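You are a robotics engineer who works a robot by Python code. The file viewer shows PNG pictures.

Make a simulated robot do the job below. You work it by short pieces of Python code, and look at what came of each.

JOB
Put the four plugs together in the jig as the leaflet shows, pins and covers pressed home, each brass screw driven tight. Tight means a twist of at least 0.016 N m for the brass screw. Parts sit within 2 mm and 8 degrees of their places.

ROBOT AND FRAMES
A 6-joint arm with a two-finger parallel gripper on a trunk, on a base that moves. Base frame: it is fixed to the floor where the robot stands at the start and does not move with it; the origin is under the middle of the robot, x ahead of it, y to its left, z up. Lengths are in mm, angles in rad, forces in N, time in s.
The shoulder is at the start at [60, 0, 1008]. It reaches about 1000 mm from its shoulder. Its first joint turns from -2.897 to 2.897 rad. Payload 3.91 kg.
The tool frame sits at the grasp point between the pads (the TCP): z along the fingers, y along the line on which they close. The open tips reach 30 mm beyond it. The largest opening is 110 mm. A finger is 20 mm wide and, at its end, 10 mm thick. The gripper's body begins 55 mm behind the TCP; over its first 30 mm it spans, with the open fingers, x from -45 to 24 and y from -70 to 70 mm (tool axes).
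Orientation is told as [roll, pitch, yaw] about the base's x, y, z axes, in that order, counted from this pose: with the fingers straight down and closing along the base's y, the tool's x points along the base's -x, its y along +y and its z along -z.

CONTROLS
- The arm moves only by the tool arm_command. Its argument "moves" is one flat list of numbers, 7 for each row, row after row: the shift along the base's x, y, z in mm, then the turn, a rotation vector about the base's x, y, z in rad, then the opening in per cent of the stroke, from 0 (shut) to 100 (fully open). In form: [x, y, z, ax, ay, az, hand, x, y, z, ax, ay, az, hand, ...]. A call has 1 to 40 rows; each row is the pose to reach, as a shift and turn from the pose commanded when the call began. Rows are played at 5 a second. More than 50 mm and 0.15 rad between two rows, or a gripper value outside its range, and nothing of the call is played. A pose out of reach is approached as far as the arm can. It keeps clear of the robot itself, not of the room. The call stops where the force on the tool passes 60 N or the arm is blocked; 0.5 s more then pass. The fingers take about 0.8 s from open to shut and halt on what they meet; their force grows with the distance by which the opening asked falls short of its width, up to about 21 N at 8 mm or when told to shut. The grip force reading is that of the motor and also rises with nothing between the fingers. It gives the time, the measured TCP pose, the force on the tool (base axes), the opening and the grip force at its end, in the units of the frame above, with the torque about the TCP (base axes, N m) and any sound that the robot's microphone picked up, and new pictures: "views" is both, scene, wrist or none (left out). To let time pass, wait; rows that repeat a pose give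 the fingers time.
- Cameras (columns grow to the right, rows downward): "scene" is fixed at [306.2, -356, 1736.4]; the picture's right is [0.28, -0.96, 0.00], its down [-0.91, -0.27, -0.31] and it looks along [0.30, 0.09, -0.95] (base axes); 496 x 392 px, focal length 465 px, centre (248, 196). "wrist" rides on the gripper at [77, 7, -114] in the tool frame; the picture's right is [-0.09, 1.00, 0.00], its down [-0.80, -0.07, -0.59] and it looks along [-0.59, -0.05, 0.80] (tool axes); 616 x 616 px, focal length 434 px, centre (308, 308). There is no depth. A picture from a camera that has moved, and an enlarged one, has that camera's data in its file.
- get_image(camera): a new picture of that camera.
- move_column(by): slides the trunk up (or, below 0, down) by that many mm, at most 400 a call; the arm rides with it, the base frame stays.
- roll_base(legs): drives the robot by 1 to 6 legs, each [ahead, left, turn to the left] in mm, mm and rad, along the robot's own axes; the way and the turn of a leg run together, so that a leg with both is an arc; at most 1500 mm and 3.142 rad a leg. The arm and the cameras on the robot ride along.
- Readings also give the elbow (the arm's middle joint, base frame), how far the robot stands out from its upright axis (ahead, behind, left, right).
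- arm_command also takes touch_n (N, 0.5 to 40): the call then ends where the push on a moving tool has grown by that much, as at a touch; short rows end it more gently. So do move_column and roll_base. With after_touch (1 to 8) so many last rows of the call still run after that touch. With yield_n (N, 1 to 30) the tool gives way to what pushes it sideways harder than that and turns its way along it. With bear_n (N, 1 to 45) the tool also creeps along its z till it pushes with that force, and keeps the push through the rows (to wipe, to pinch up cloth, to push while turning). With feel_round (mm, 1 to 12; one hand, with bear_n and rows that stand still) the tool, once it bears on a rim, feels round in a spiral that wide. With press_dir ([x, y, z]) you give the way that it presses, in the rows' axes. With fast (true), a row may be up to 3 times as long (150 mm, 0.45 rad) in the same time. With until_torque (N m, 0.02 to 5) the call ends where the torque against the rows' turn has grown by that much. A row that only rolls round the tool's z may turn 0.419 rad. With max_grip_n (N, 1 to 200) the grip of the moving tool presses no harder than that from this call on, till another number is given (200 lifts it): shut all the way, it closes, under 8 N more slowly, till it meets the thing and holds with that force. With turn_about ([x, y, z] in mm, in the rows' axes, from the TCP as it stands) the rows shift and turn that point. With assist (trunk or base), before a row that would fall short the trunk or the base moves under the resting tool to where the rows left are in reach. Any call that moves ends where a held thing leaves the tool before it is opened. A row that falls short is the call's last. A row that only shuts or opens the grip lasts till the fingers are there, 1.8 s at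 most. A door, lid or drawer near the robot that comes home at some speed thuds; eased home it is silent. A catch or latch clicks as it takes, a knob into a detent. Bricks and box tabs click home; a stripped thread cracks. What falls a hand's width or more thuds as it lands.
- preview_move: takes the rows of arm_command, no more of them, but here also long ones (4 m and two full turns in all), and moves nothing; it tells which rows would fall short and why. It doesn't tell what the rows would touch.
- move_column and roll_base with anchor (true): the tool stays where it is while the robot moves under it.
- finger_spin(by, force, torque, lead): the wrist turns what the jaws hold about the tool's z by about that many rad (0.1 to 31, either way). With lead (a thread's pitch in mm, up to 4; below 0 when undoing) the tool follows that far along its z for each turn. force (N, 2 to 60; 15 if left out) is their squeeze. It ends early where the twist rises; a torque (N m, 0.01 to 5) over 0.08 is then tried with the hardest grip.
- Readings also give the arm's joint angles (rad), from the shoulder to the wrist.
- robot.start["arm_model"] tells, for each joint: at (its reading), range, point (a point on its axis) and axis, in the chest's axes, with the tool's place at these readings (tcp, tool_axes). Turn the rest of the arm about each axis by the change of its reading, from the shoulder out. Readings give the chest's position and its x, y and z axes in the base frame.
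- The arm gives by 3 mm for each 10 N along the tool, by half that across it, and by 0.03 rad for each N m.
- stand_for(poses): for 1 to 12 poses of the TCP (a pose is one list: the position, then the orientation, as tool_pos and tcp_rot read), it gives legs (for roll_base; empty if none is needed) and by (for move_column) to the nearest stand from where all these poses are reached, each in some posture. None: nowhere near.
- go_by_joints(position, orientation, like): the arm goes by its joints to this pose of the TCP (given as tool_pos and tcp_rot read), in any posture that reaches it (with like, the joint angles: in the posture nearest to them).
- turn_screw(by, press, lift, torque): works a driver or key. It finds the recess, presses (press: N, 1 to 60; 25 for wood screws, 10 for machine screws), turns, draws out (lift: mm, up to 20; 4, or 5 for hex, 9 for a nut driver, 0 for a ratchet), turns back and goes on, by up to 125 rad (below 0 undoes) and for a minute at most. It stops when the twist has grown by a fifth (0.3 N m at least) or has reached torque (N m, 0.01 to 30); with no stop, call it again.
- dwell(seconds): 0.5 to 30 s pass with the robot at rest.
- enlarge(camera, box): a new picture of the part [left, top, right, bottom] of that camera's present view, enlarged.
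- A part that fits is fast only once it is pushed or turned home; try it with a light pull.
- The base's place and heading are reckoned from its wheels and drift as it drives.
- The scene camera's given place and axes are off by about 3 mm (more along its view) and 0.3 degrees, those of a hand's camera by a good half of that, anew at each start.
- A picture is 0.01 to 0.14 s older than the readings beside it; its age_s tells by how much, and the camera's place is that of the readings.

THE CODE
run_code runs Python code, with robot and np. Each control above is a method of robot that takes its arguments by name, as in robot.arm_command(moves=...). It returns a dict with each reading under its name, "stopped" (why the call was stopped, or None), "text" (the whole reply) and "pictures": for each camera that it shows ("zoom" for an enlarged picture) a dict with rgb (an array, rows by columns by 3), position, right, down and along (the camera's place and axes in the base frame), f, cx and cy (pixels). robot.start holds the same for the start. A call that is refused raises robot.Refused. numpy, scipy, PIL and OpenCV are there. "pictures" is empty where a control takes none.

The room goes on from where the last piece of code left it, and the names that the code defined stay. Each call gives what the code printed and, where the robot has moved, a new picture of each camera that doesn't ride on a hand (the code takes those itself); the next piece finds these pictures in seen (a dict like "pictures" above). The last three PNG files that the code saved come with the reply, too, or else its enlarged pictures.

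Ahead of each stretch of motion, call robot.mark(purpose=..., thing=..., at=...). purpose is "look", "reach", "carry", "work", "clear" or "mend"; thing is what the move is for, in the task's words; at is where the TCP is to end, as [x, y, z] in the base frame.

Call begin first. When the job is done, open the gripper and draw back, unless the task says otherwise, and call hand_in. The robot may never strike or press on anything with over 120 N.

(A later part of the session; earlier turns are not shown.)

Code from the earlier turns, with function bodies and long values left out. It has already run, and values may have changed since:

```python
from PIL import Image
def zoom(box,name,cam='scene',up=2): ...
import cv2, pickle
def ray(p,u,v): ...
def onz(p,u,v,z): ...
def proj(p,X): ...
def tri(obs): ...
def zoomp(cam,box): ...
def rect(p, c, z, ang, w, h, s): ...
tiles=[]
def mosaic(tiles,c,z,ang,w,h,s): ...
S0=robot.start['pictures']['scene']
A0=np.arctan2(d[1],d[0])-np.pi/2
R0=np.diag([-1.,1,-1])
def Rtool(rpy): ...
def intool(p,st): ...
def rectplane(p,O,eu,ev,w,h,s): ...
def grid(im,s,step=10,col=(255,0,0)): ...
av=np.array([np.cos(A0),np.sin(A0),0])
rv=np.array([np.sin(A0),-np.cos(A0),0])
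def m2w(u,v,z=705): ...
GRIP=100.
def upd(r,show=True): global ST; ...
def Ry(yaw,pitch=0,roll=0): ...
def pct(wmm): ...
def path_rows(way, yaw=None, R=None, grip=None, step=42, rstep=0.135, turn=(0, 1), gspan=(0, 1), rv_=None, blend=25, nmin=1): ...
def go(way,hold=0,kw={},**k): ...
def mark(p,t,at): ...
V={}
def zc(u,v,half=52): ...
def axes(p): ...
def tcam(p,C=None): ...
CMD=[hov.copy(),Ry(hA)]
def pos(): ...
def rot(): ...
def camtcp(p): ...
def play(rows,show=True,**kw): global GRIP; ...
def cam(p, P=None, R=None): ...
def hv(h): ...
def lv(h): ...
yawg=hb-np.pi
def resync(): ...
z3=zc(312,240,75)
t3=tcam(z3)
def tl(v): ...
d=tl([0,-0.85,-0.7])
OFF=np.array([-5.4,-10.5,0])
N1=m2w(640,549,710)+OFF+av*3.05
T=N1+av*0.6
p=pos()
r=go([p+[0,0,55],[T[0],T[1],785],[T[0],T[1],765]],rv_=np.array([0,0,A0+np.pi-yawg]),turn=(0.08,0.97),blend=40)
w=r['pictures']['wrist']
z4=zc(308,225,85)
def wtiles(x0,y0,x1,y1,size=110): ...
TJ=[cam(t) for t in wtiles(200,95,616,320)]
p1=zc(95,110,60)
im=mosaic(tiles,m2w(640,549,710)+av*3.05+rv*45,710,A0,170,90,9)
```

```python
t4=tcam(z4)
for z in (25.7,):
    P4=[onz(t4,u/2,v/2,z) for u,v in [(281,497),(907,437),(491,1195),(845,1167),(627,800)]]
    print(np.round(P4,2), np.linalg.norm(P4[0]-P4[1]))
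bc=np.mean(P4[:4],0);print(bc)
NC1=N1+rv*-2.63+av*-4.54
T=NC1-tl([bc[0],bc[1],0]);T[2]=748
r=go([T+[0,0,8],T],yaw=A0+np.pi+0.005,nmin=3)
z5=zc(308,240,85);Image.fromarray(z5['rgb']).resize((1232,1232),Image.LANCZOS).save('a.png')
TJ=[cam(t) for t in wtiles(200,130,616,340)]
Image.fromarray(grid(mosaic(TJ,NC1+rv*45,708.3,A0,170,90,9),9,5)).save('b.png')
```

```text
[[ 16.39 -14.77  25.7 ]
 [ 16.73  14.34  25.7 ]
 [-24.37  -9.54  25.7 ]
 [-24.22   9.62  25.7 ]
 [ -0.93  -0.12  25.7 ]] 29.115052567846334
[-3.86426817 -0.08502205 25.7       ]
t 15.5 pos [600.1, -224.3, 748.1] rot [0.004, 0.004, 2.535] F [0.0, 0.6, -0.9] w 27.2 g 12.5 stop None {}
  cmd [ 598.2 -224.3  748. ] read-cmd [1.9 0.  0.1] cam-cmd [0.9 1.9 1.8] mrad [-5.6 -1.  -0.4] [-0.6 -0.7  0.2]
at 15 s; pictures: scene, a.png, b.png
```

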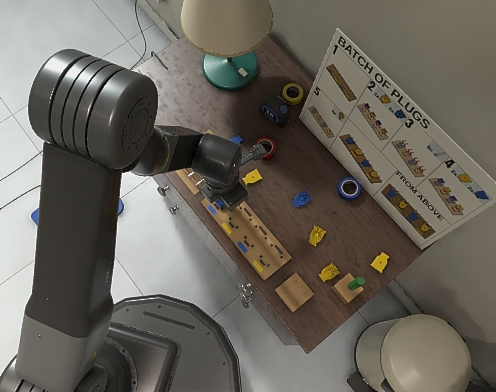

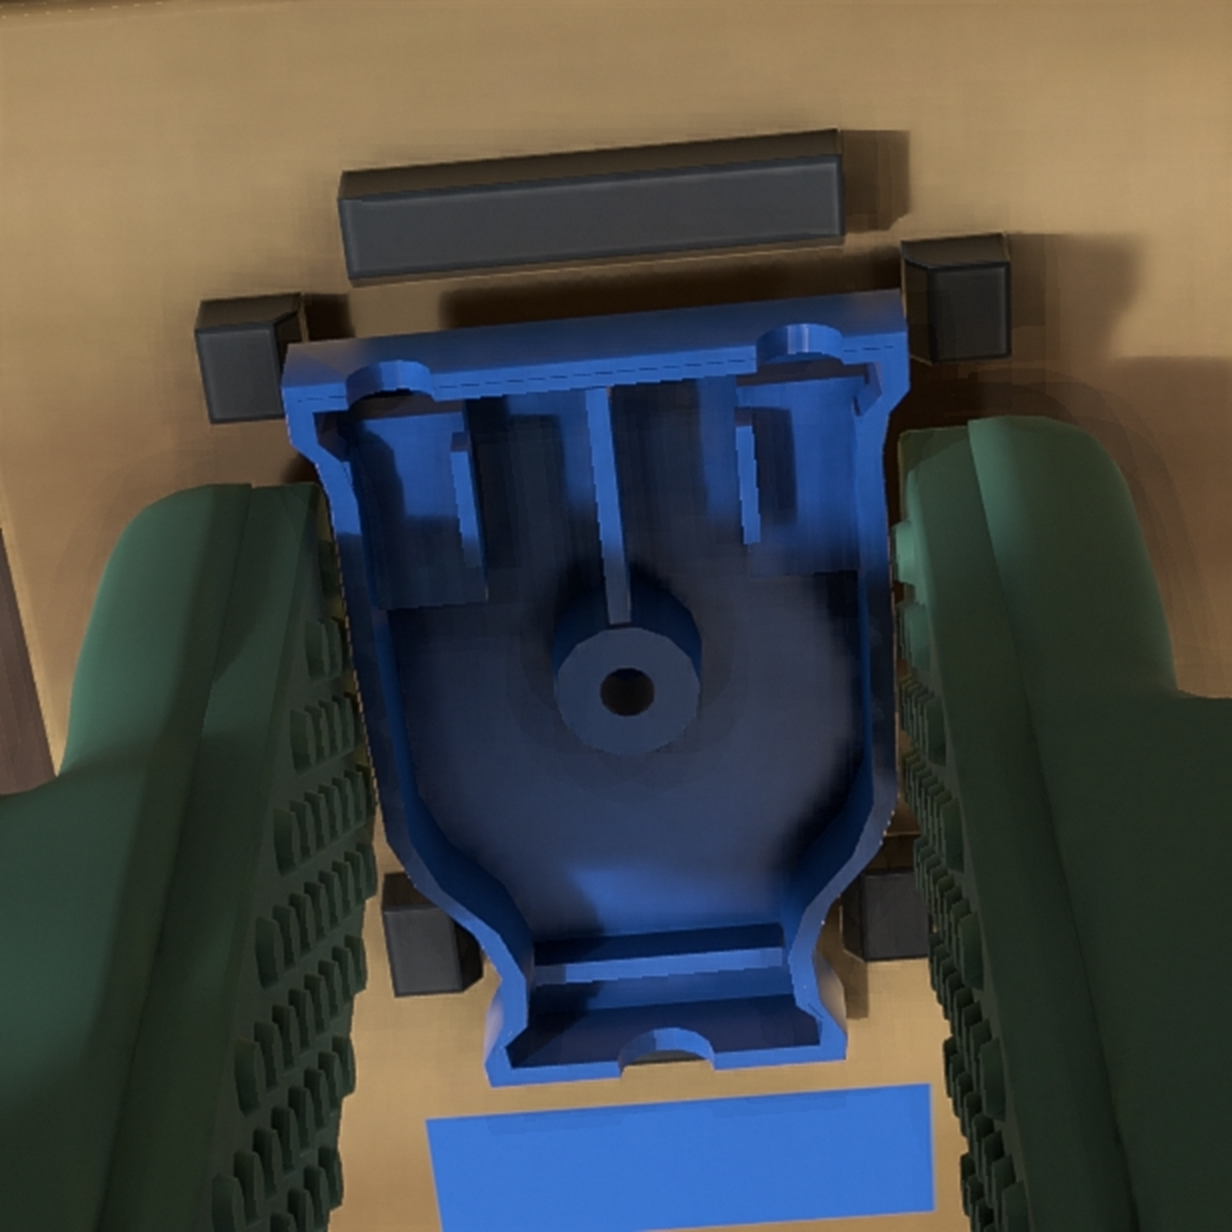

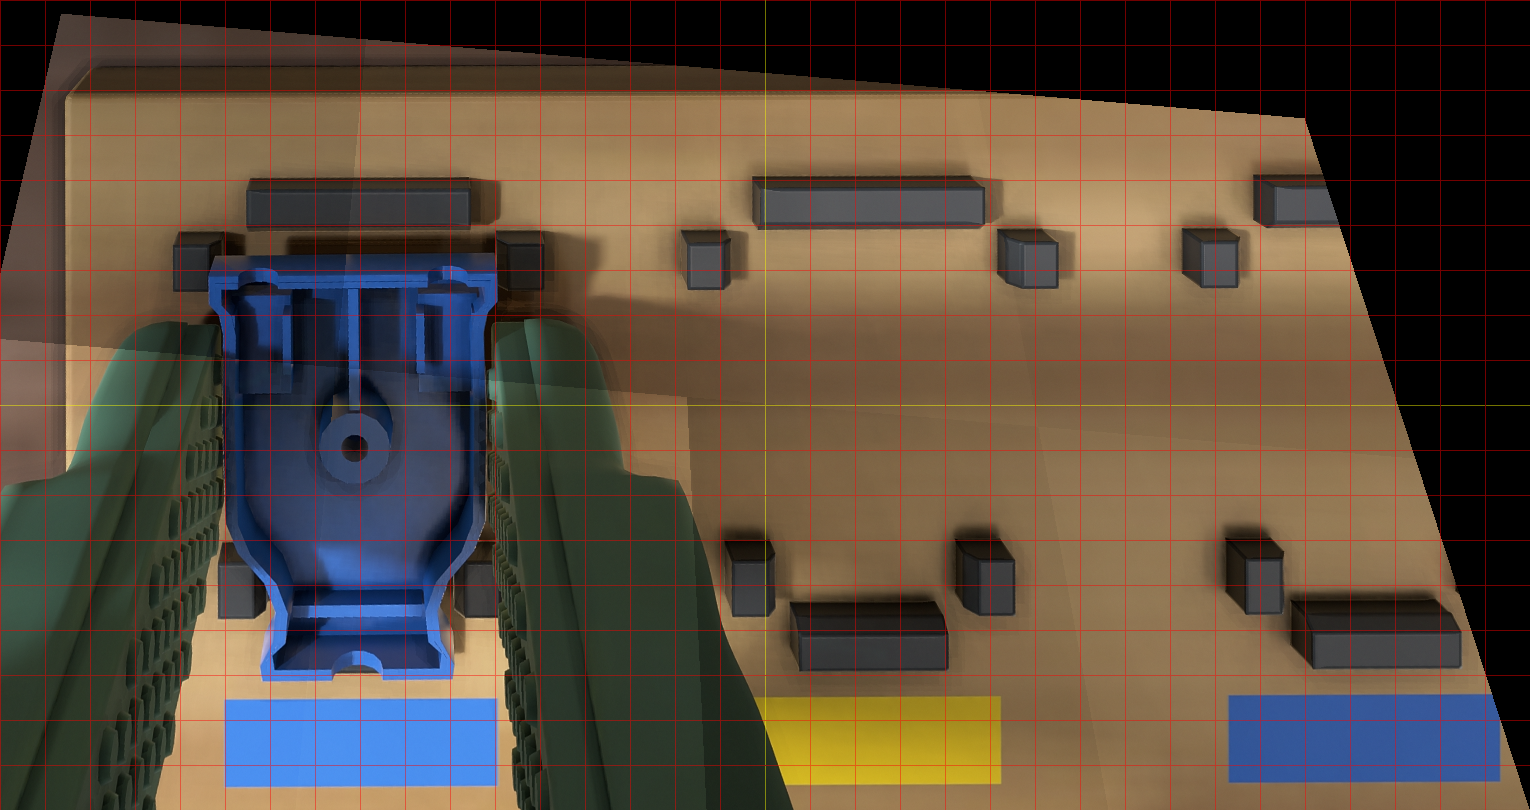

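```python
def down(d,zs,**kw):
    rows=[[d[0],d[1],-z,0,0,0,GRIP] for z in zs]
    r=play(rows,**kw)
    if r['stopped']: resync()
    return r
z_before=pos()[2]
r=down(av*-0.8,[1.5,3,4.5,6,7,8,9,10,11,12],touch_n=3)
print(pos())
z6=zc(308,240,85);Image.fromarray(z6['rgb']).resize((1232,1232),Image.LANCZOS).save('a.png')
```

```text
t 17.1 pos [599.6, -224.1, 742.1] rot [0.004, 0.003, 2.535] F [-0.5, -0.7, 0.7] w 27.2 g 12.2 stop stopped in row 5: the force on the tool changed by as much as was asked; the commanded pose now lies on the row's line, as far along as the tool got {}
  cmd [ 597.5 -223.9  736. ] read-cmd [ 2.1 -0.2  6.1] cam-cmd [-0.4  0.7  7.5] mrad [-5.  -0.2 -0.4] [-3.2 -0.1 -0.9]
[ 598.37989265 -223.64624555  742.81811467]
at 17 s; pictures: scene, a.png
```

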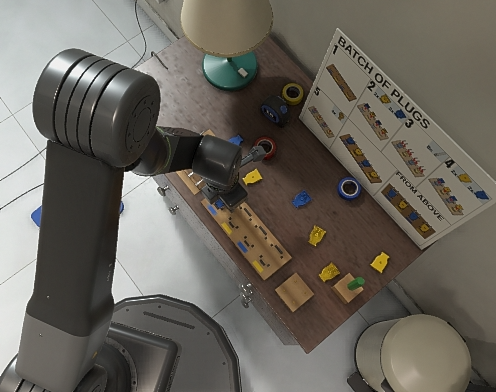

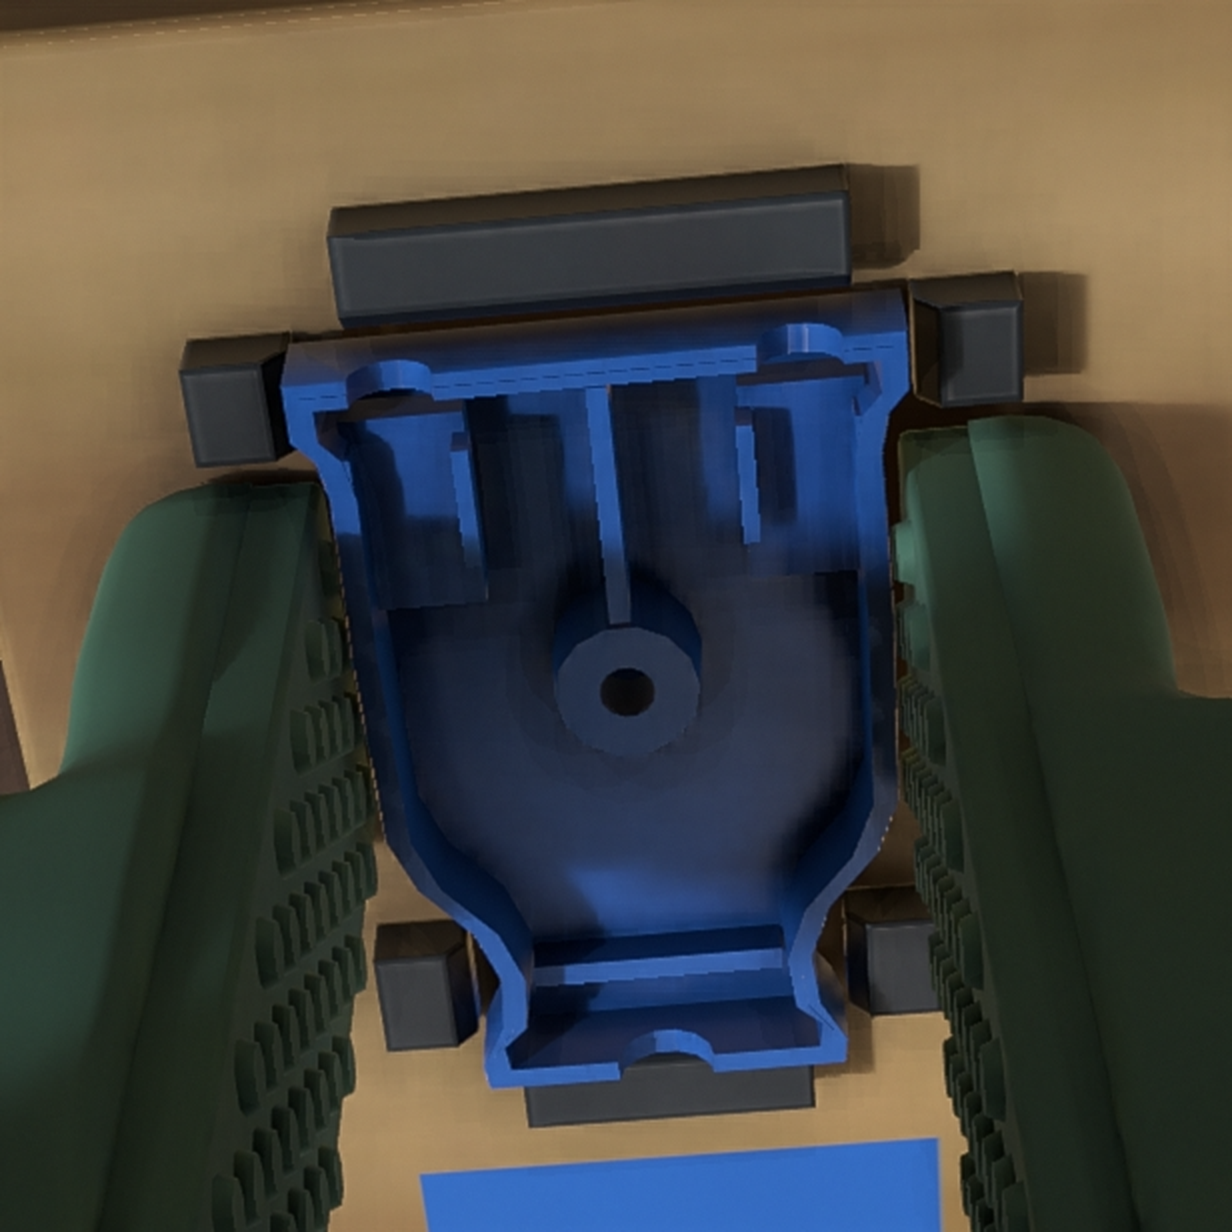

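```python
TT=[tcam(t) for t in wtiles(200,130,616,345)]
def mosaic_tool(TT,O,w,h,s,flip=False):
    out=None
    for p in TT:
        U,V=np.meshgrid((np.arange(int(w*s))+.5)/s-w/2,(np.arange(int(h*s))+.5)/s-h/2)
        k=-1 if flip else 1
        X=np.stack([O[0]-k*V,O[1]+k*U,np.full_like(U,O[2])],-1)
        uv=proj(p,X).astype(np.float32)-0.5
        im=cv2.remap(p['rgb'],uv[...,0],uv[...,1],cv2.INTER_CUBIC)
        m=(uv[...,0]>=1)&(uv[...,0]<614)&(uv[...,1]>=1)&(uv[...,1]<614)
        if out is None: out=np.zeros_like(im)
        out[m]=im[m]
    return out
Image.fromarray(grid(mosaic_tool(TT,[bc[0],45,30.7],170,90,9),9,5)).save('b.png')
```

```text
at 17 s; pictures: b.png
```

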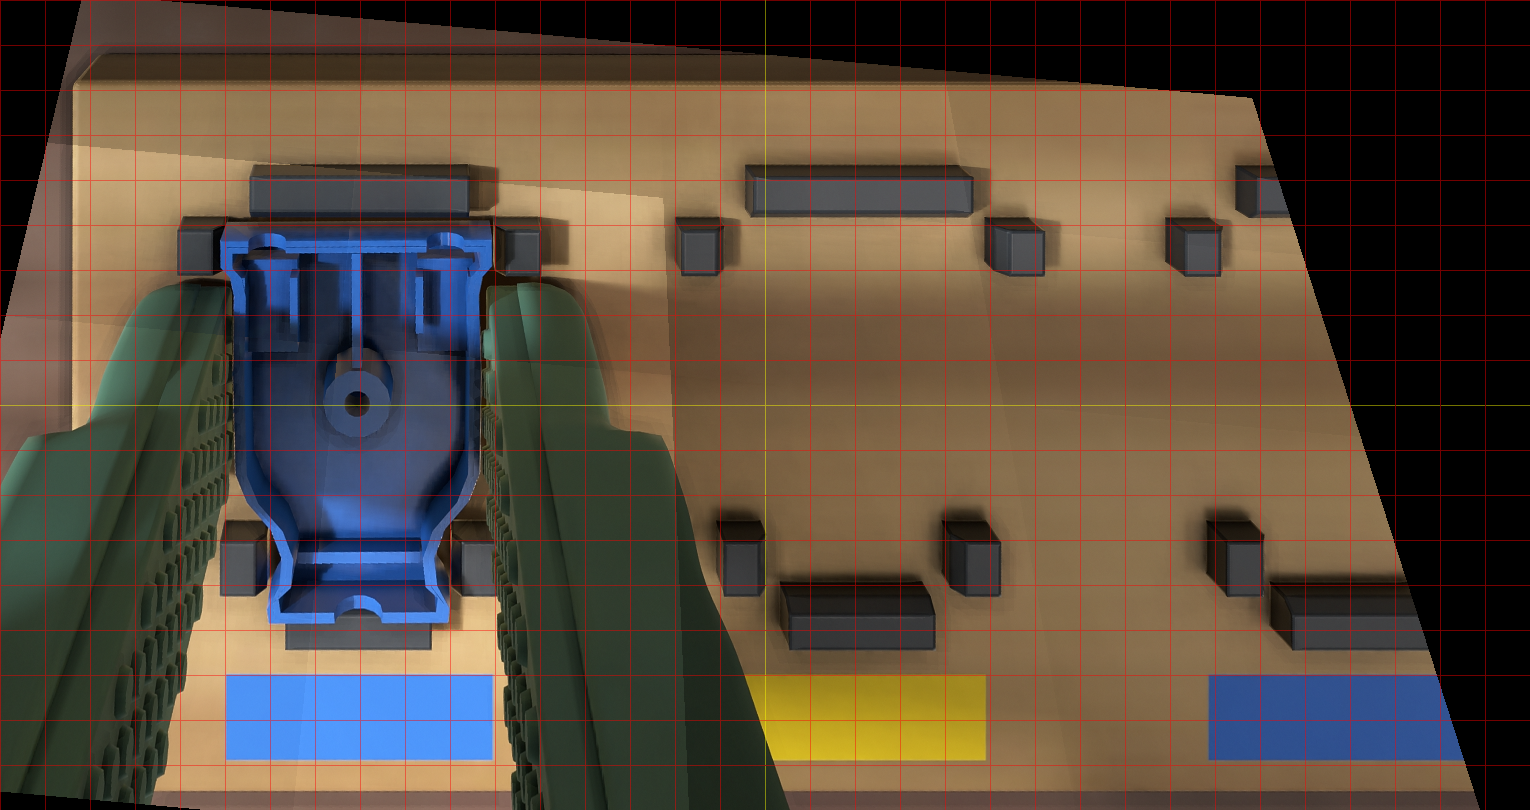

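```python
r=play([[0,0,-1,0,0,0,GRIP],[0,0,-2,0,0,0,GRIP],[0,0,-2.5,0,0,0,GRIP],[0,0,-2.5,0,0,0,GRIP],[0,0,-2.5,0,0,0,GRIP]])
print(r['text'])
TT=[tcam(t) for t in wtiles(200,130,616,345)]
Image.fromarray(grid(mosaic_tool(TT,[bc[0],45,30.7],170,90,9),9,5)).save('b.png')
```

```text
t 18.1 pos [599.6, -224.2, 742.1] rot [0.002, 0.004, 2.535] F [-0.4, 0.5, 4.6] w 27.2 g 11.8 stop None {'mean force': [0.19, 0.68, 4.86]}
  cmd [ 598.4 -223.6  740.3] read-cmd [ 1.2 -0.6  1.8] cam-cmd [-1.2  0.4  3.2] mrad [-3.9 -2.1 -0.4] [-2.6 -1.  -0.3]
time: 18.1
tool_pos: [599.6, -224.2, 742.1]
tcp_rot: [0.002, 0.004, 2.535]
ft_force: [-0.4, 0.5, 4.6]
mean force: [0.19, 0.68, 4.86]
torque: [0.04, -0.04, 0.03]
width: 27.2
grip_force: 11.8
joint angles: [0.113, 0.97, 0.0, 1.71, -0.007, 0.459, -2.642]
elbow: [488.9, -144.3, 1290.4]
joints allow a turn about the tool's z of: [5.585, -0.349]
trunk travel left (down, up): [-423.0, 117.0]
robot x, y, heading: [101.7, -108.7, -0.001]
stands out: [579.0, 280.0, 280.0, 280.0]
chest position: [107.3, -106.1, 1007.6]
chest axes: [[1.0, -0.0002, -0.0011], [0.0002, 1.0, 0.0002], [0.0011, -0.0002, 1.0]]
at 18 s; pictures: scene, b.png
```

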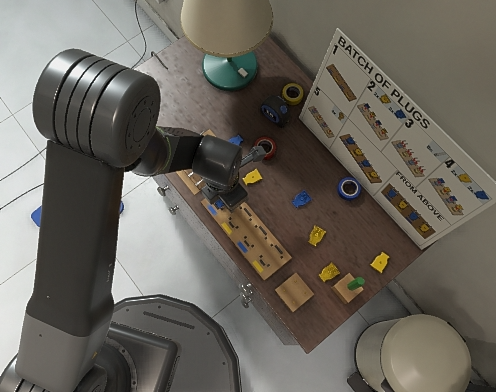

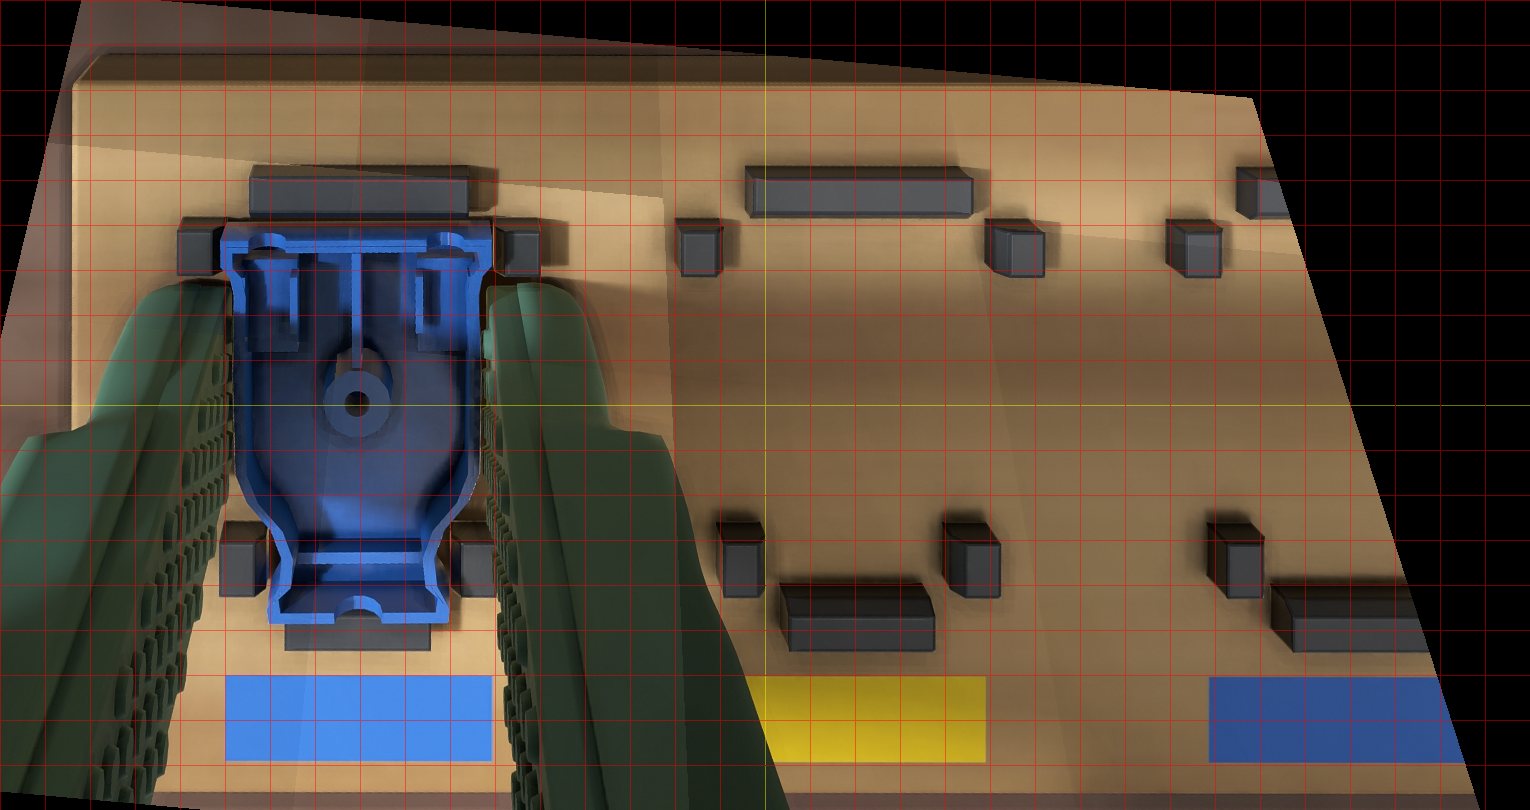

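```python
N1r=np.array([595.8,-221.4,712.]);N1s=m2w(640,549,712)
def s2r(u,v,z):
    X=m2w(u,v,z);Y=N1r+0.988*(X-N1s);Y[2]=z;return Y
mark('clear','blue base',pos()+[0,0,40])
r=play([[0,0,1.5,0,0,0,pct(31)],[0,0,1.5,0,0,0,pct(35)],[0,0,2,0,0,0,pct(35)]])
V['n1rev']=([tcam(t) for t in wtiles(220,130,420,345)],pos(),rot())
hB=A0-0.045
B=s2r(860,263,706); G=B+hv(hB)*1
mark('reach','blue base',[G[0],G[1],731])
p=pos()
r=go([p+[0,0,45],[G[0],G[1],790],[G[0],G[1],755]],rv_=np.array([0,0,hB-(A0+np.pi+0.005)]),turn=(0.1,0.95),grip=pct(42),gspan=(0.2,0.7),blend=35)
Image.fromarray(r['pictures']['wrist']['rgb']).save('w.png')
```

```text
t 19.1 pos [599.5, -223.9, 741.9] rot [0.003, 0.001, 2.537] F [-0.2, -0.3, 0.4] w 35.1 g 0.0 stop None {}
  cmd [ 598.4 -223.6  742.3] read-cmd [ 1.1 -0.3 -0.4] cam-cmd [-1.3  0.6  1. ] mrad [-3.   0.9  1.6] [-1.6  0.3 -0. ]
t 26.4 pos [651.6, -391.5, 754.8] rot [0.0, 0.002, -0.656] F [-0.3, 0.1, 0.5] w 42.3 g 0.1 stop None {}
  cmd [ 651.6 -391.1  755. ] read-cmd [ 0.  -0.4 -0.2] cam-cmd [-0.2 -1.4  0.7] mrad [1.2 1.6 0.2] [-0.9  0.6  2.4]
at 26 s; pictures: scene, w.png
```

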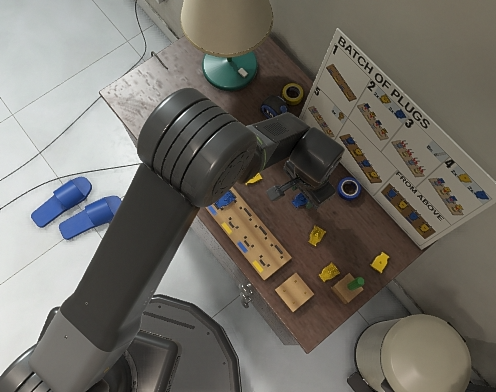

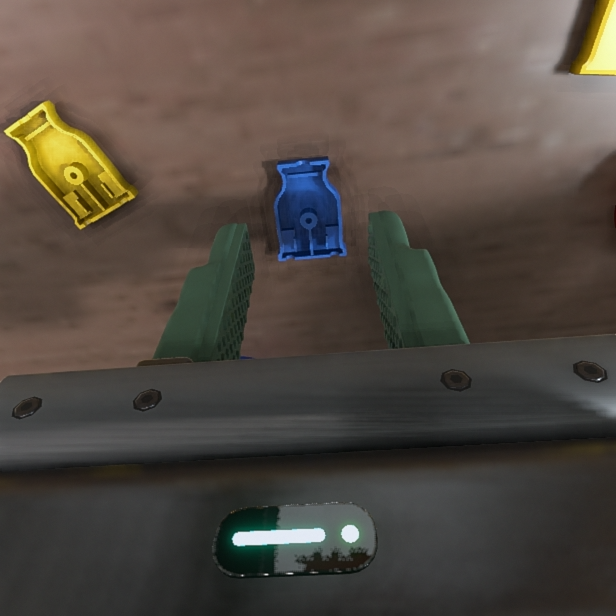

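```python
from scipy.optimize import minimize
from scipy.ndimage import map_coordinates
class View:
    # enlarged wrist pictures pasted into one canvas; the camera's place comes from the commanded pose
    def __init__(s,box,size=110,tiles=None,P=None,R=None):
        s.k=616/size; s.P=pos() if P is None else P; s.R=rot() if R is None else R
        T=wtiles(*box,size=size) if tiles is None else tiles
        f=T[0]['f']; cx=max(t['cx'] for t in T); cy=max(t['cy'] for t in T)
        W=int(616+cx-min(t['cx'] for t in T))+2;H=int(616+cy-min(t['cy'] for t in T))+2
        rgb=np.zeros((H,W,3),np.uint8);J=np.zeros((H,W,3),np.float32);best=np.zeros((H,W),np.float32)
        g=np.minimum(np.arange(616),615-np.arange(616)).astype(np.float32);wt=np.minimum.outer(g,g)
        for t in T:
            k=f/t['f'];M=np.float32([[k,0,cx-k*t['cx']+.5*k-.5],[0,k,cy-k*t['cy']+.5*k-.5]])
            L=cv2.GaussianBlur(np.log(t['rgb'].astype(np.float32)+12),(0,0),1.0)
            gx=cv2.Sobel(L,cv2.CV_32F,1,0)/8;gy=cv2.Sobel(L,cv2.CV_32F,0,1)/8
            j=np.stack([(gx*gx).sum(2),(gx*gy).sum(2),(gy*gy).sum(2)],-1)
            ww=cv2.warpAffine(wt,M,(W,H));m=ww>best;best[m]=ww[m]
            rgb[m]=cv2.warpAffine(t['rgb'],M,(W,H))[m];J[m]=cv2.warpAffine(j,M,(W,H))[m]
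        s.raw=dict(rgb=rgb,f=f,cx=cx,cy=cy);s.p=cam(s.raw,s.P,s.R);s.t=tcam(s.raw)
        m=np.sqrt(J[...,0]+J[...,2])+1e-6;J=J*(np.minimum(m,0.05)/m)[...,None]**2/ (np.minimum(m,0.05)[...,None]+0.006)
        s.J={sg:cv2.GaussianBlur(J,(0,0),sg) for sg in (1.0,2.5,6)}
    def score(s,X,Tn,sg,p):
        uv=proj(p,X);d=proj(p,X+Tn*.2)-uv;d/=np.linalg.norm(d,axis=-1,keepdims=True)
        nx,ny=-d[...,1],d[...,0];c=[uv[...,1]-.5,uv[...,0]-.5]
        a,b,e=[map_coordinates(s.J[sg][...,i],c,order=1) for i in range(3)]
        return (a*nx*nx+2*b*nx*ny+e*ny*ny-0.5*(a*ny*ny-2*b*nx*ny+e*nx*nx)).mean(-1)
    def fit(s,M,X0,h0,rng=4,hr=0.06,freez=False,tool=False,freeh=True,zr=0):
        p=s.t if tool else s.p;sgn=-1 if tool else 1
        def tf(q):
            c,n=np.cos(q[3]),np.sin(q[3]);Rm=np.array([[c,-n*sgn,0],[n,c*sgn,0],[0,0,sgn]])
            return M[0]@Rm.T+q[:3],M[1]@Rm.T
        cand=[]
        g=np.arange(-rng,rng+.01,0.4);D=np.stack(np.meshgrid(g,g,[0]),-1).reshape(-1,3)
        for dz in np.arange(-zr,zr+.01,1.5):
          for h in (np.arange(-hr,hr+1e-6,0.02) if hr else [0]):
            X,Tn=tf(np.r_[X0+np.array([0,0,dz]),h0+h]);sc=s.score(X[None,::2]+D[:,None],Tn[None,::2],6,p)
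            for i in np.argsort(-sc)[:3]: cand.append((sc[i],np.r_[X0+D[i]+[0,0,dz],h0+h]))
        cand.sort(key=lambda c:-c[0]);res=[]
        ry=np.array(X0)-p['position'];ry=ry/abs(ry[2])
        Bm=[[1,0,0,0],[0,1,0,0]]+([[0,0,0,.05]] if freeh else [])+([[*(ry*5),0]] if freez else []);Bm=np.array(Bm,float)
        for _,q in cand[:4]:
            for sg,st in ((6,.3),(2.5,.15),(1.0,.06)):
                n=len(Bm);o=minimize(lambda x:-s.score(*tf(q+x@Bm),sg,p),np.zeros(n),method='Nelder-Mead',options=dict(initial_simplex=np.vstack([np.zeros(n),np.eye(n)*st]),xatol=.005,fatol=1e-6))
                q=q+o.x@Bm
            res.append((o.fun,q))
        res.sort(key=lambda c:c[0]);q=res[0][1]
        s.marks=getattr(s,'marks',[])+[proj(p,tf(q)[0])];s.sc=-res[0][0]
        return q[:3],q[3]
    def show(s,name,width=1300,crop=None):
        im=s.raw['rgb'].copy()
        cols=[(255,0,0),(0,255,0),(255,0,255),(0,255,255)]
        for i,m in enumerate(getattr(s,'marks',[])):
            for u,v in m: cv2.circle(im,(int((u-.5)*16),int((v-.5)*16)),20,cols[i%4],-1,cv2.LINE_AA,4)
        if crop is not None: im=im[crop[1]:crop[3],crop[0]:crop[2]]
        k=min(width/im.shape[1],width/im.shape[0]);s.ks=k
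        Image.fromarray(im).resize((int(im.shape[1]*k),int(im.shape[0]*k)),Image.LANCZOS).save(name)
def model(lines,mirror=True,ds=0.6):
    X=[];T=[]
    for L in lines:
        L=np.array(L,float)
        for m in ((1,-1) if mirror else (1,)):
            Q=L*[1,m,1]
            for a,b in zip(Q[:-1],Q[1:]):
                l=np.linalg.norm(b-a);n=max(1,int(round(l/ds)))
                for t in (np.arange(n)+.5)/n: X.append(a+(b-a)*t);T.append((b-a)/l)
    return np.array(X),np.array(T)
def arc(r,z=0,c=(0,0),n=8): return [(c[0]+r*np.cos(t),c[1]+r*np.sin(t),z) for t in np.linspace(0,np.pi,n+1)]
def fl_(pts,z=0,k=1): return [(f*k,l*k,z) for f,l in pts]
KB=0.99
MBASE=model([fl_([(17.4,12),(17.4,14.5),(15,14.5),(12.8,13.2),(-7.5,13.15),(-9.4,12.3),(-12.2,9.9)],0,KB),fl_([(-21.7,9.65),(-23.45,9.65),(-23.45,3)],0,KB),fl_([(17.4,0),(17.4,7)],0,KB),fl_([(16.05,1),(16.05,6)],0,KB),fl_([(12,11.9),(-7,11.9)],0,KB),fl_([(-22.3,3),(-22.3,8)],0,KB),arc(1.33),arc(3.52)])
HS=3.5
MNEST=model([[(25.6,0,0),(25.6,11.7,0)],[(25.5,11.9,HS),(22.6,11.9,HS)],[(25.6,0,HS),(25.6,11.7,HS)],[(19.8,16.6,HS),(19.8,19.6,HS),(15,19.6,HS),(15,16.6,HS)],[(-13.9,11.8,HS),(-13.9,14.9,HS),(-19.8,14.9,HS),(-19.8,11.8,HS)],[(-22.6,7.9,HS),(-25.6,7.9,HS),(-25.6,0,HS)],[(-31,0,0),(-31,14.85,0),(-40.5,14.85,0),(-40.5,0,0)]])
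v=View([250,145,370,275])
X,h=v.fit(MBASE,B+[0,0,1],hB,rng=6,freez=True);print(X,h,v.sc,X-B,h-hB)
v.show('a.png')
```

```text
[ 651.40305462 -391.25902789  706.89649165] -0.6504223196948461 0.04056833336392022 [ 0.61199087 -0.76205131  0.89649165] 0.005747834065356838
at 26 s; pictures: a.png
```

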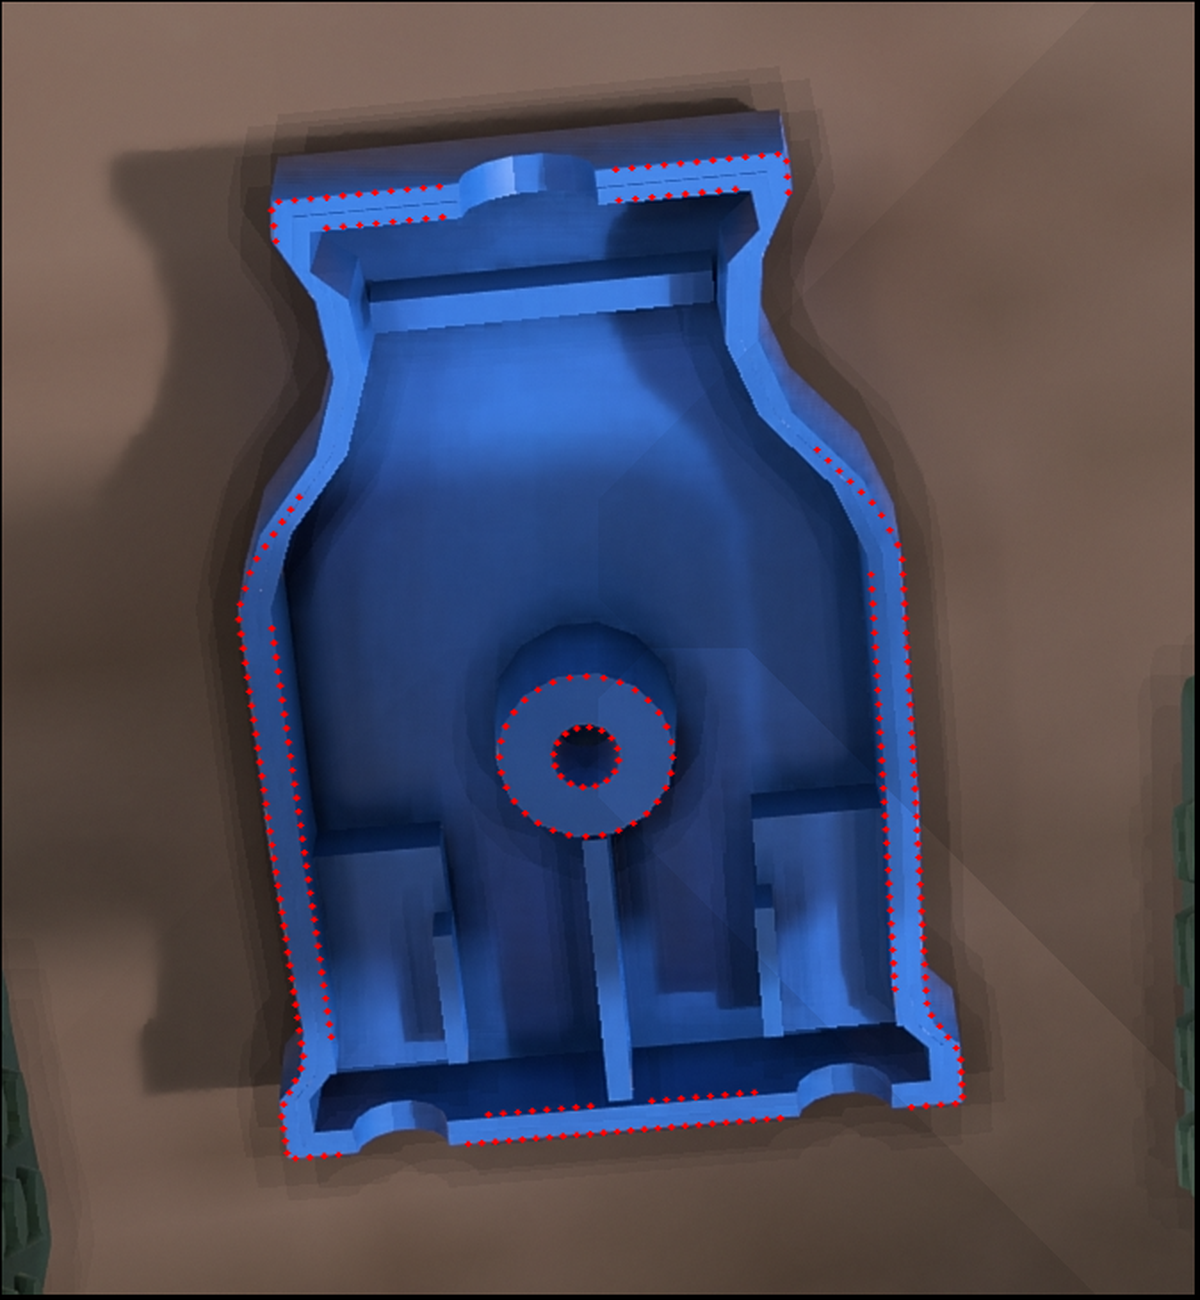

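```python
AJ=A0+0.003; aj=hv(AJ); rj=-lv(AJ); PITCH=55.1
NEST=[N1r+rj*PITCH*i for i in range(4)]
def pick(X,h,ztool,off,opening,force=14,yaw=None):
    G=X+hv(h)*off;G[2]=X[2]+ztool
    rows=path_rows([G+[0,0,8],G],yaw=h if yaw is None else yaw,grip=pct(opening),step=12,turn=(0,.7),gspan=(0,.6))
    rows+=[rows[-1]]+[rows[-1][:6]+[0]]
    return play(rows,max_grip_n=force)
r=pick(X,h,24,1.0,38)
T=NEST[2]+aj*4.0;T[2]=751
mark('carry','blue base',[T[0],T[1],743])
p=pos()
r=go([p+[0,0,35],T+[0,0,18],T],yaw=AJ,turn=(0.2,0.9),step=30)
def seenest(i,held=True,box=[215,135,400,330]):
    global v
    v=View(box)
    Xn,hn=v.fit(MNEST,NEST[i],AJ,rng=4,hr=0.02,freez=True);print('nest',np.round(Xn,2),np.round(Xn-NEST[i],2),round(hn-AJ,4),round(v.sc,4))
    return Xn,hn
Xn,hn=seenest(2)
Xb,hb=v.fit(MBASE,pos()-aj*1.0-[0,0,24],AJ,rng=2,hr=0.02,freez=True);print('held',np.round(Xb-pos(),2),round(hb-AJ,4),v.sc)
v.show('a.png')
```

```text
t 28.9 pos [652.3, -391.8, 730.0] rot [-0.002, 0.001, -0.647] F [-0.1, -0.5, -0.8] w 26.7 g 12.4 stop None {'mean force': [0.08, 0.24, -0.18]}
  cmd [ 652.2 -391.9  730.9] read-cmd [ 0.1  0.1 -0.9] cam-cmd [-0.4 -0.5 -1. ] mrad [-1.   2.   3.4] [0.1 1.9 1.7]
t 31.0 pos [535.7, -314.2, 751.0] rot [-0.001, 0.003, -0.605] F [0.1, -0.9, 0.4] w 26.7 g 12.1 stop None {}
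  cmd [ 536.1 -314.1  751. ] read-cmd [-0.4 -0.1  0. ] cam-cmd [-1.8 -1.7  3.2] mrad [0.9 3.  3.2] [2.3 3.6 2.4]
nest [ 533.87 -311.04  712.24] [1.04 0.8  0.24] -0.0018 0.0199
held [ -0.4    0.13 -23.76] 0.0093 0.03886127410136983
at 31 s; pictures: scene, a.png
```

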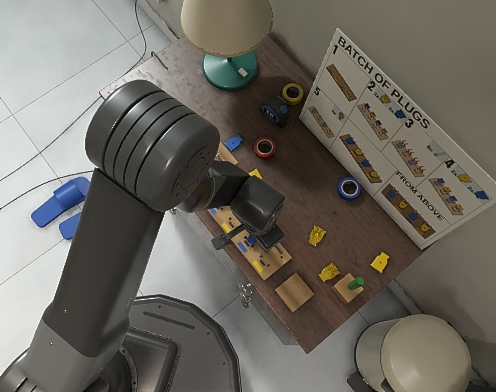

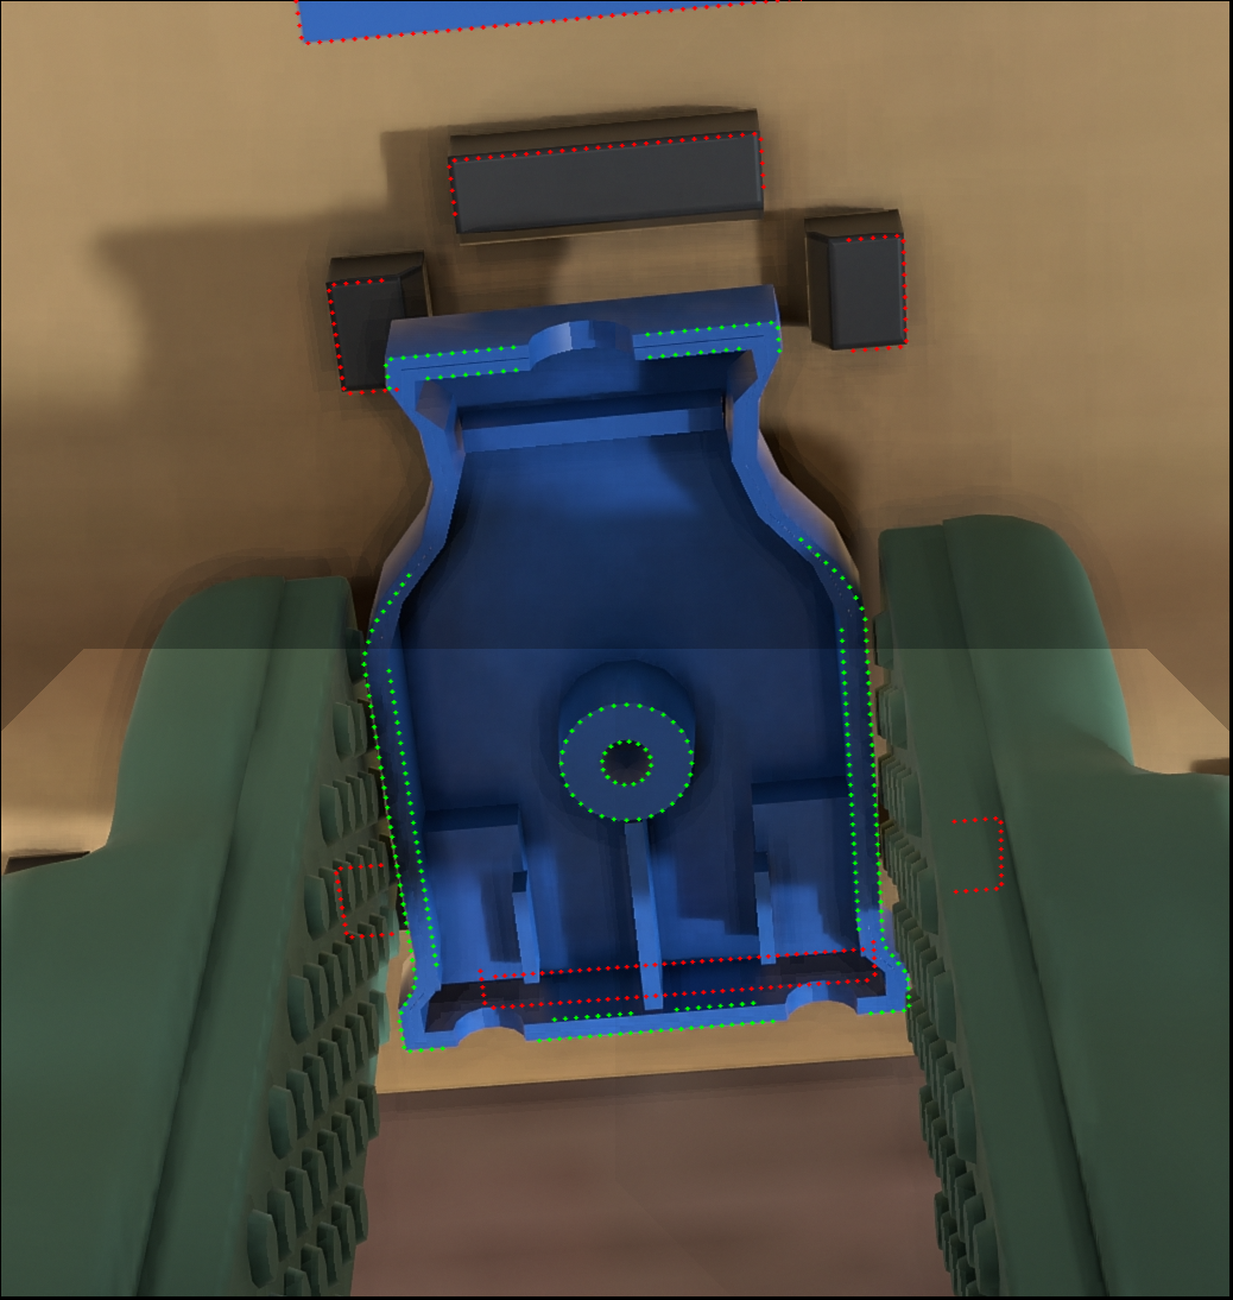

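```python
def lower(d,dyaw,dz,touch=3,over=3,fine=1.0,coarse=2.5,pre=2.5):
    # shift by d and turn during the first rows, then sink slowly till the touch
    zs=list(np.arange(coarse,max(dz-pre,coarse+.1),coarse));zs+=list(np.arange(zs[-1]+fine,dz+over+.01,fine))
    zs=[1.0]+zs if np.linalg.norm(d[:2])>0.8 else zs
    rows=[[d[0],d[1],-z,0,0,dyaw,GRIP] for z in zs]
    p0=pos();r=play(rows,touch_n=touch)
    if r['stopped']:
        cp,_=camtcp(r['pictures']['wrist']);CMD[0][2]=(r['tool_pos'][2]+cp[2]-1.0)/2
    return r
d=Xn+aj*3.0-Xb;dz=Xb[2]-7-Xn[2];print(d,dz)
r=lower(d,hn-hb,dz)
Xn,hn=seenest(2,box=[215,150,400,335])
Xb,hb=v.fit(MBASE,pos()-aj*0.5-[0,0,24],AJ,rng=2,hr=0.02,freez=True);print('base-nest',np.round([(Xb-Xn)@aj,(Xb-Xn)@rj,(Xb-Xn)[2]],2),round(hb-hn,4),v.sc)
v.show('a.png',1000)
```

```text
[  0.61695167   1.24175248 -15.00060613] 8.000606126305001
t 32.4 pos [536.6, -312.2, 746.0] rot [0.001, 0.005, -0.618] F [0.0, -0.2, 0.2] w 26.7 g 12.2 stop stopped in row 5: the force on the tool changed by as much as was asked; the commanded pose now lies on the row's line, as far along as the tool got {}
  cmd [ 536.7 -312.9  740. ] read-cmd [-0.1  0.7  6. ] cam-cmd [-1.1  0.8  7.6] mrad [3.7 3.5 1.2] [0.1 4.8 3.9]
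nest [ 532.88 -312.58  712.73] [ 0.05 -0.74  0.73] -0.0048 0.0205
base-nest [ 2.93 -1.83  9.83] 0.0022 0.03877533420869206
at 32 s; pictures: scene, a.png
```

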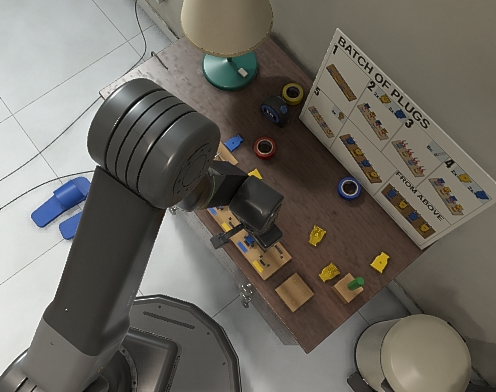

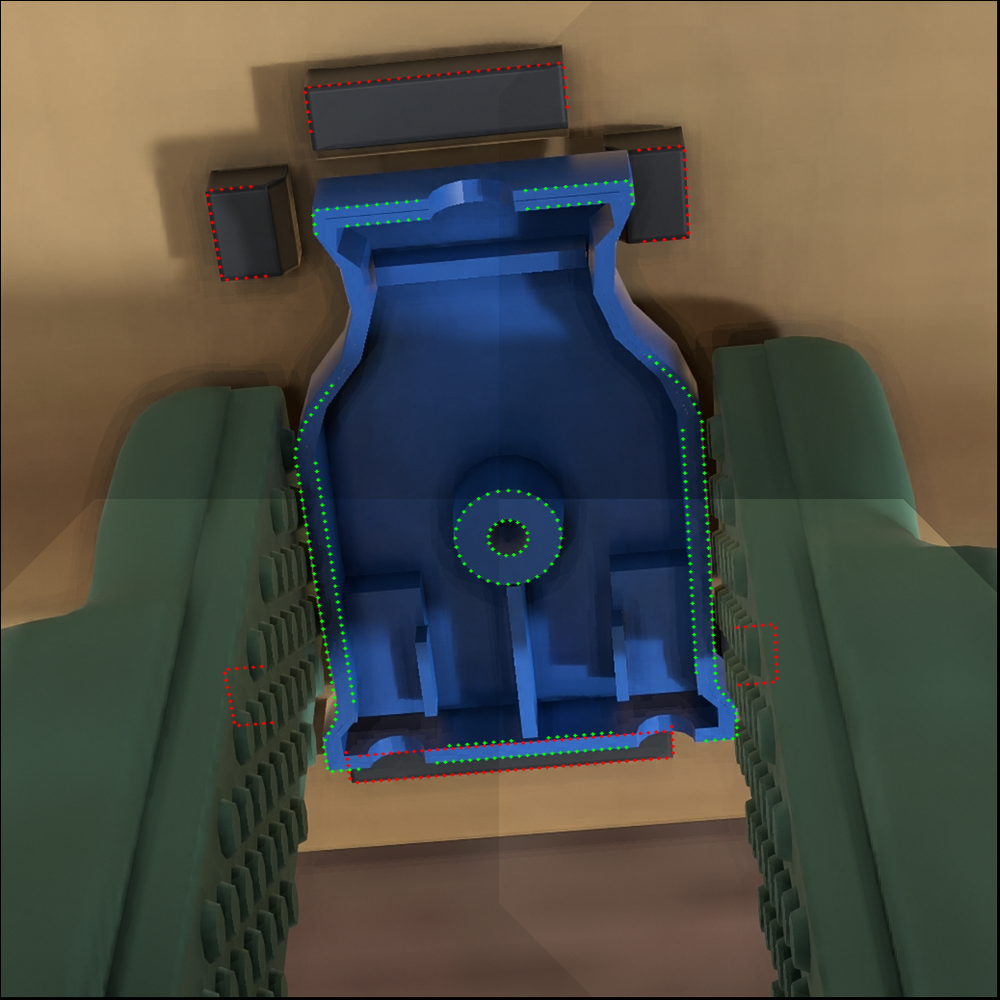

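```python
def rel(i,box=[215,150,400,335],show=True):
    global Xn,hn,Xb,hb
    Xn,hn=seenest(i,box=box)
    Xb,hb=v.fit(MBASE,pos()-aj*0.8-[0,0,24],AJ,rng=2,hr=0.02,freez=True);print('base-nest',np.round([(Xb-Xn)@aj-3,(Xb-Xn)@rj,(Xb-Xn)[2]-7],2),round(hb-hn,4),round(v.sc,4))
    if show: v.show('a.png',900)
d=rj*1.8
r=play([[d[0],d[1],0.2,0,0,0,GRIP]])
rel(2)
```

```text
t 32.9 pos [536.1, -313.6, 746.8] rot [0.001, 0.004, -0.618] F [0.0, -0.1, -0.5] w 26.7 g 12.3 stop None {}
  cmd [ 535.7 -314.4  746.5] read-cmd [0.4 0.8 0.3] cam-cmd [-0.2  0.2  0.3] mrad [3.1 2.7 1.2] [1.6 3.  2.6]
nest [ 533.04 -311.97  712.03] [ 0.2  -0.13  0.03] 0.0015 0.0162
base-nest [0.15 0.56 3.76] -0.0046 0.0391
at 33 s; pictures: scene, a.png
```

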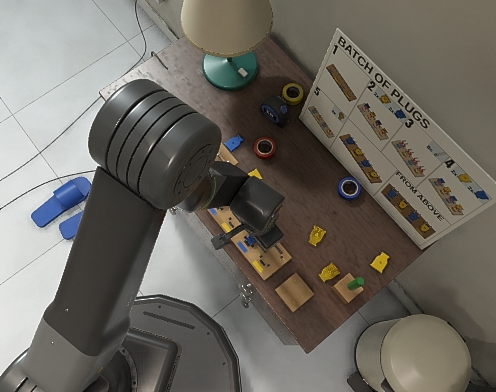

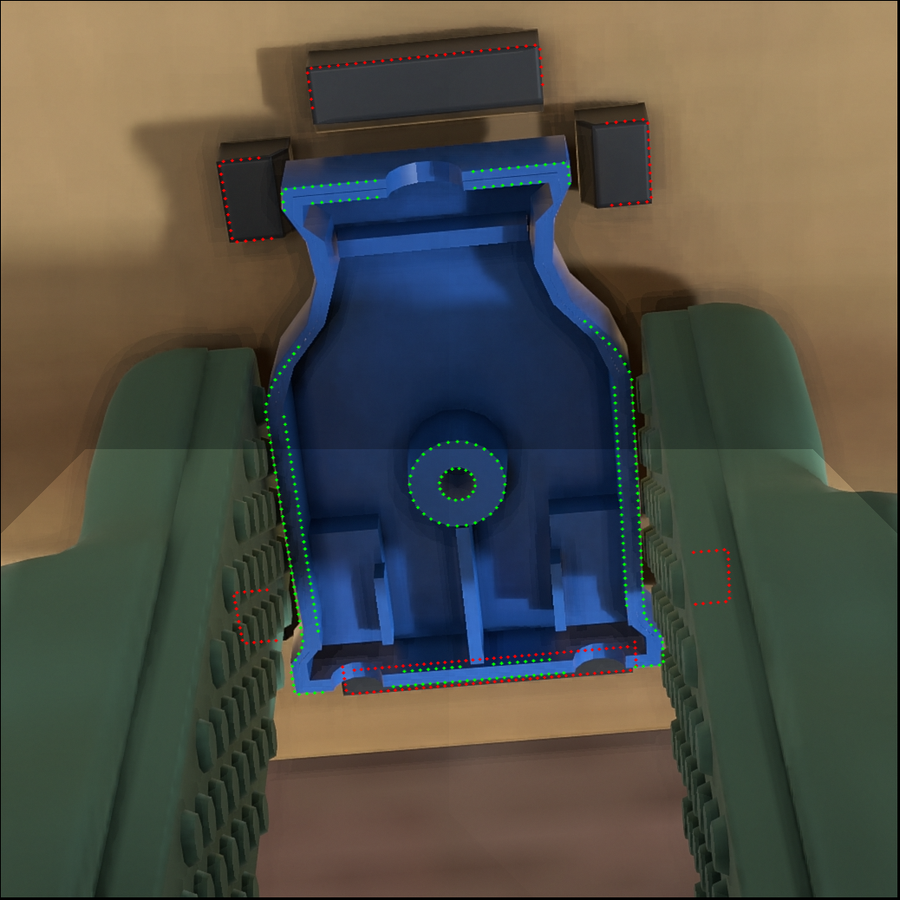

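```python
r=lower(-rj*0.3,0.002,3.8,touch=4,coarse=1.2,fine=.8)
rel(2)
```

```text
t 34.7 pos [537.3, -314.6, 742.0] rot [-0.002, 0.005, -0.616] F [-0.4, -0.6, 0.5] w 26.7 g 12.6 stop stopped in row 7: the force on the tool changed by as much as was asked; the commanded pose now lies on the row's line, as far along as the tool got {}
  cmd [ 535.9 -314.1  739.7] read-cmd [ 1.4 -0.5  2.3] cam-cmd [-1.7 -0.8  3. ] mrad [1.3 5.2 1.2] [ 0.6  4.6 -0.6]
nest [ 533.18 -311.95  711.41] [ 0.34 -0.11 -0.59] -0.0022 0.0178
base-nest [ 0.06  0.35 -0.29] 0.0004 0.039
at 35 s; pictures: scene, a.png
```

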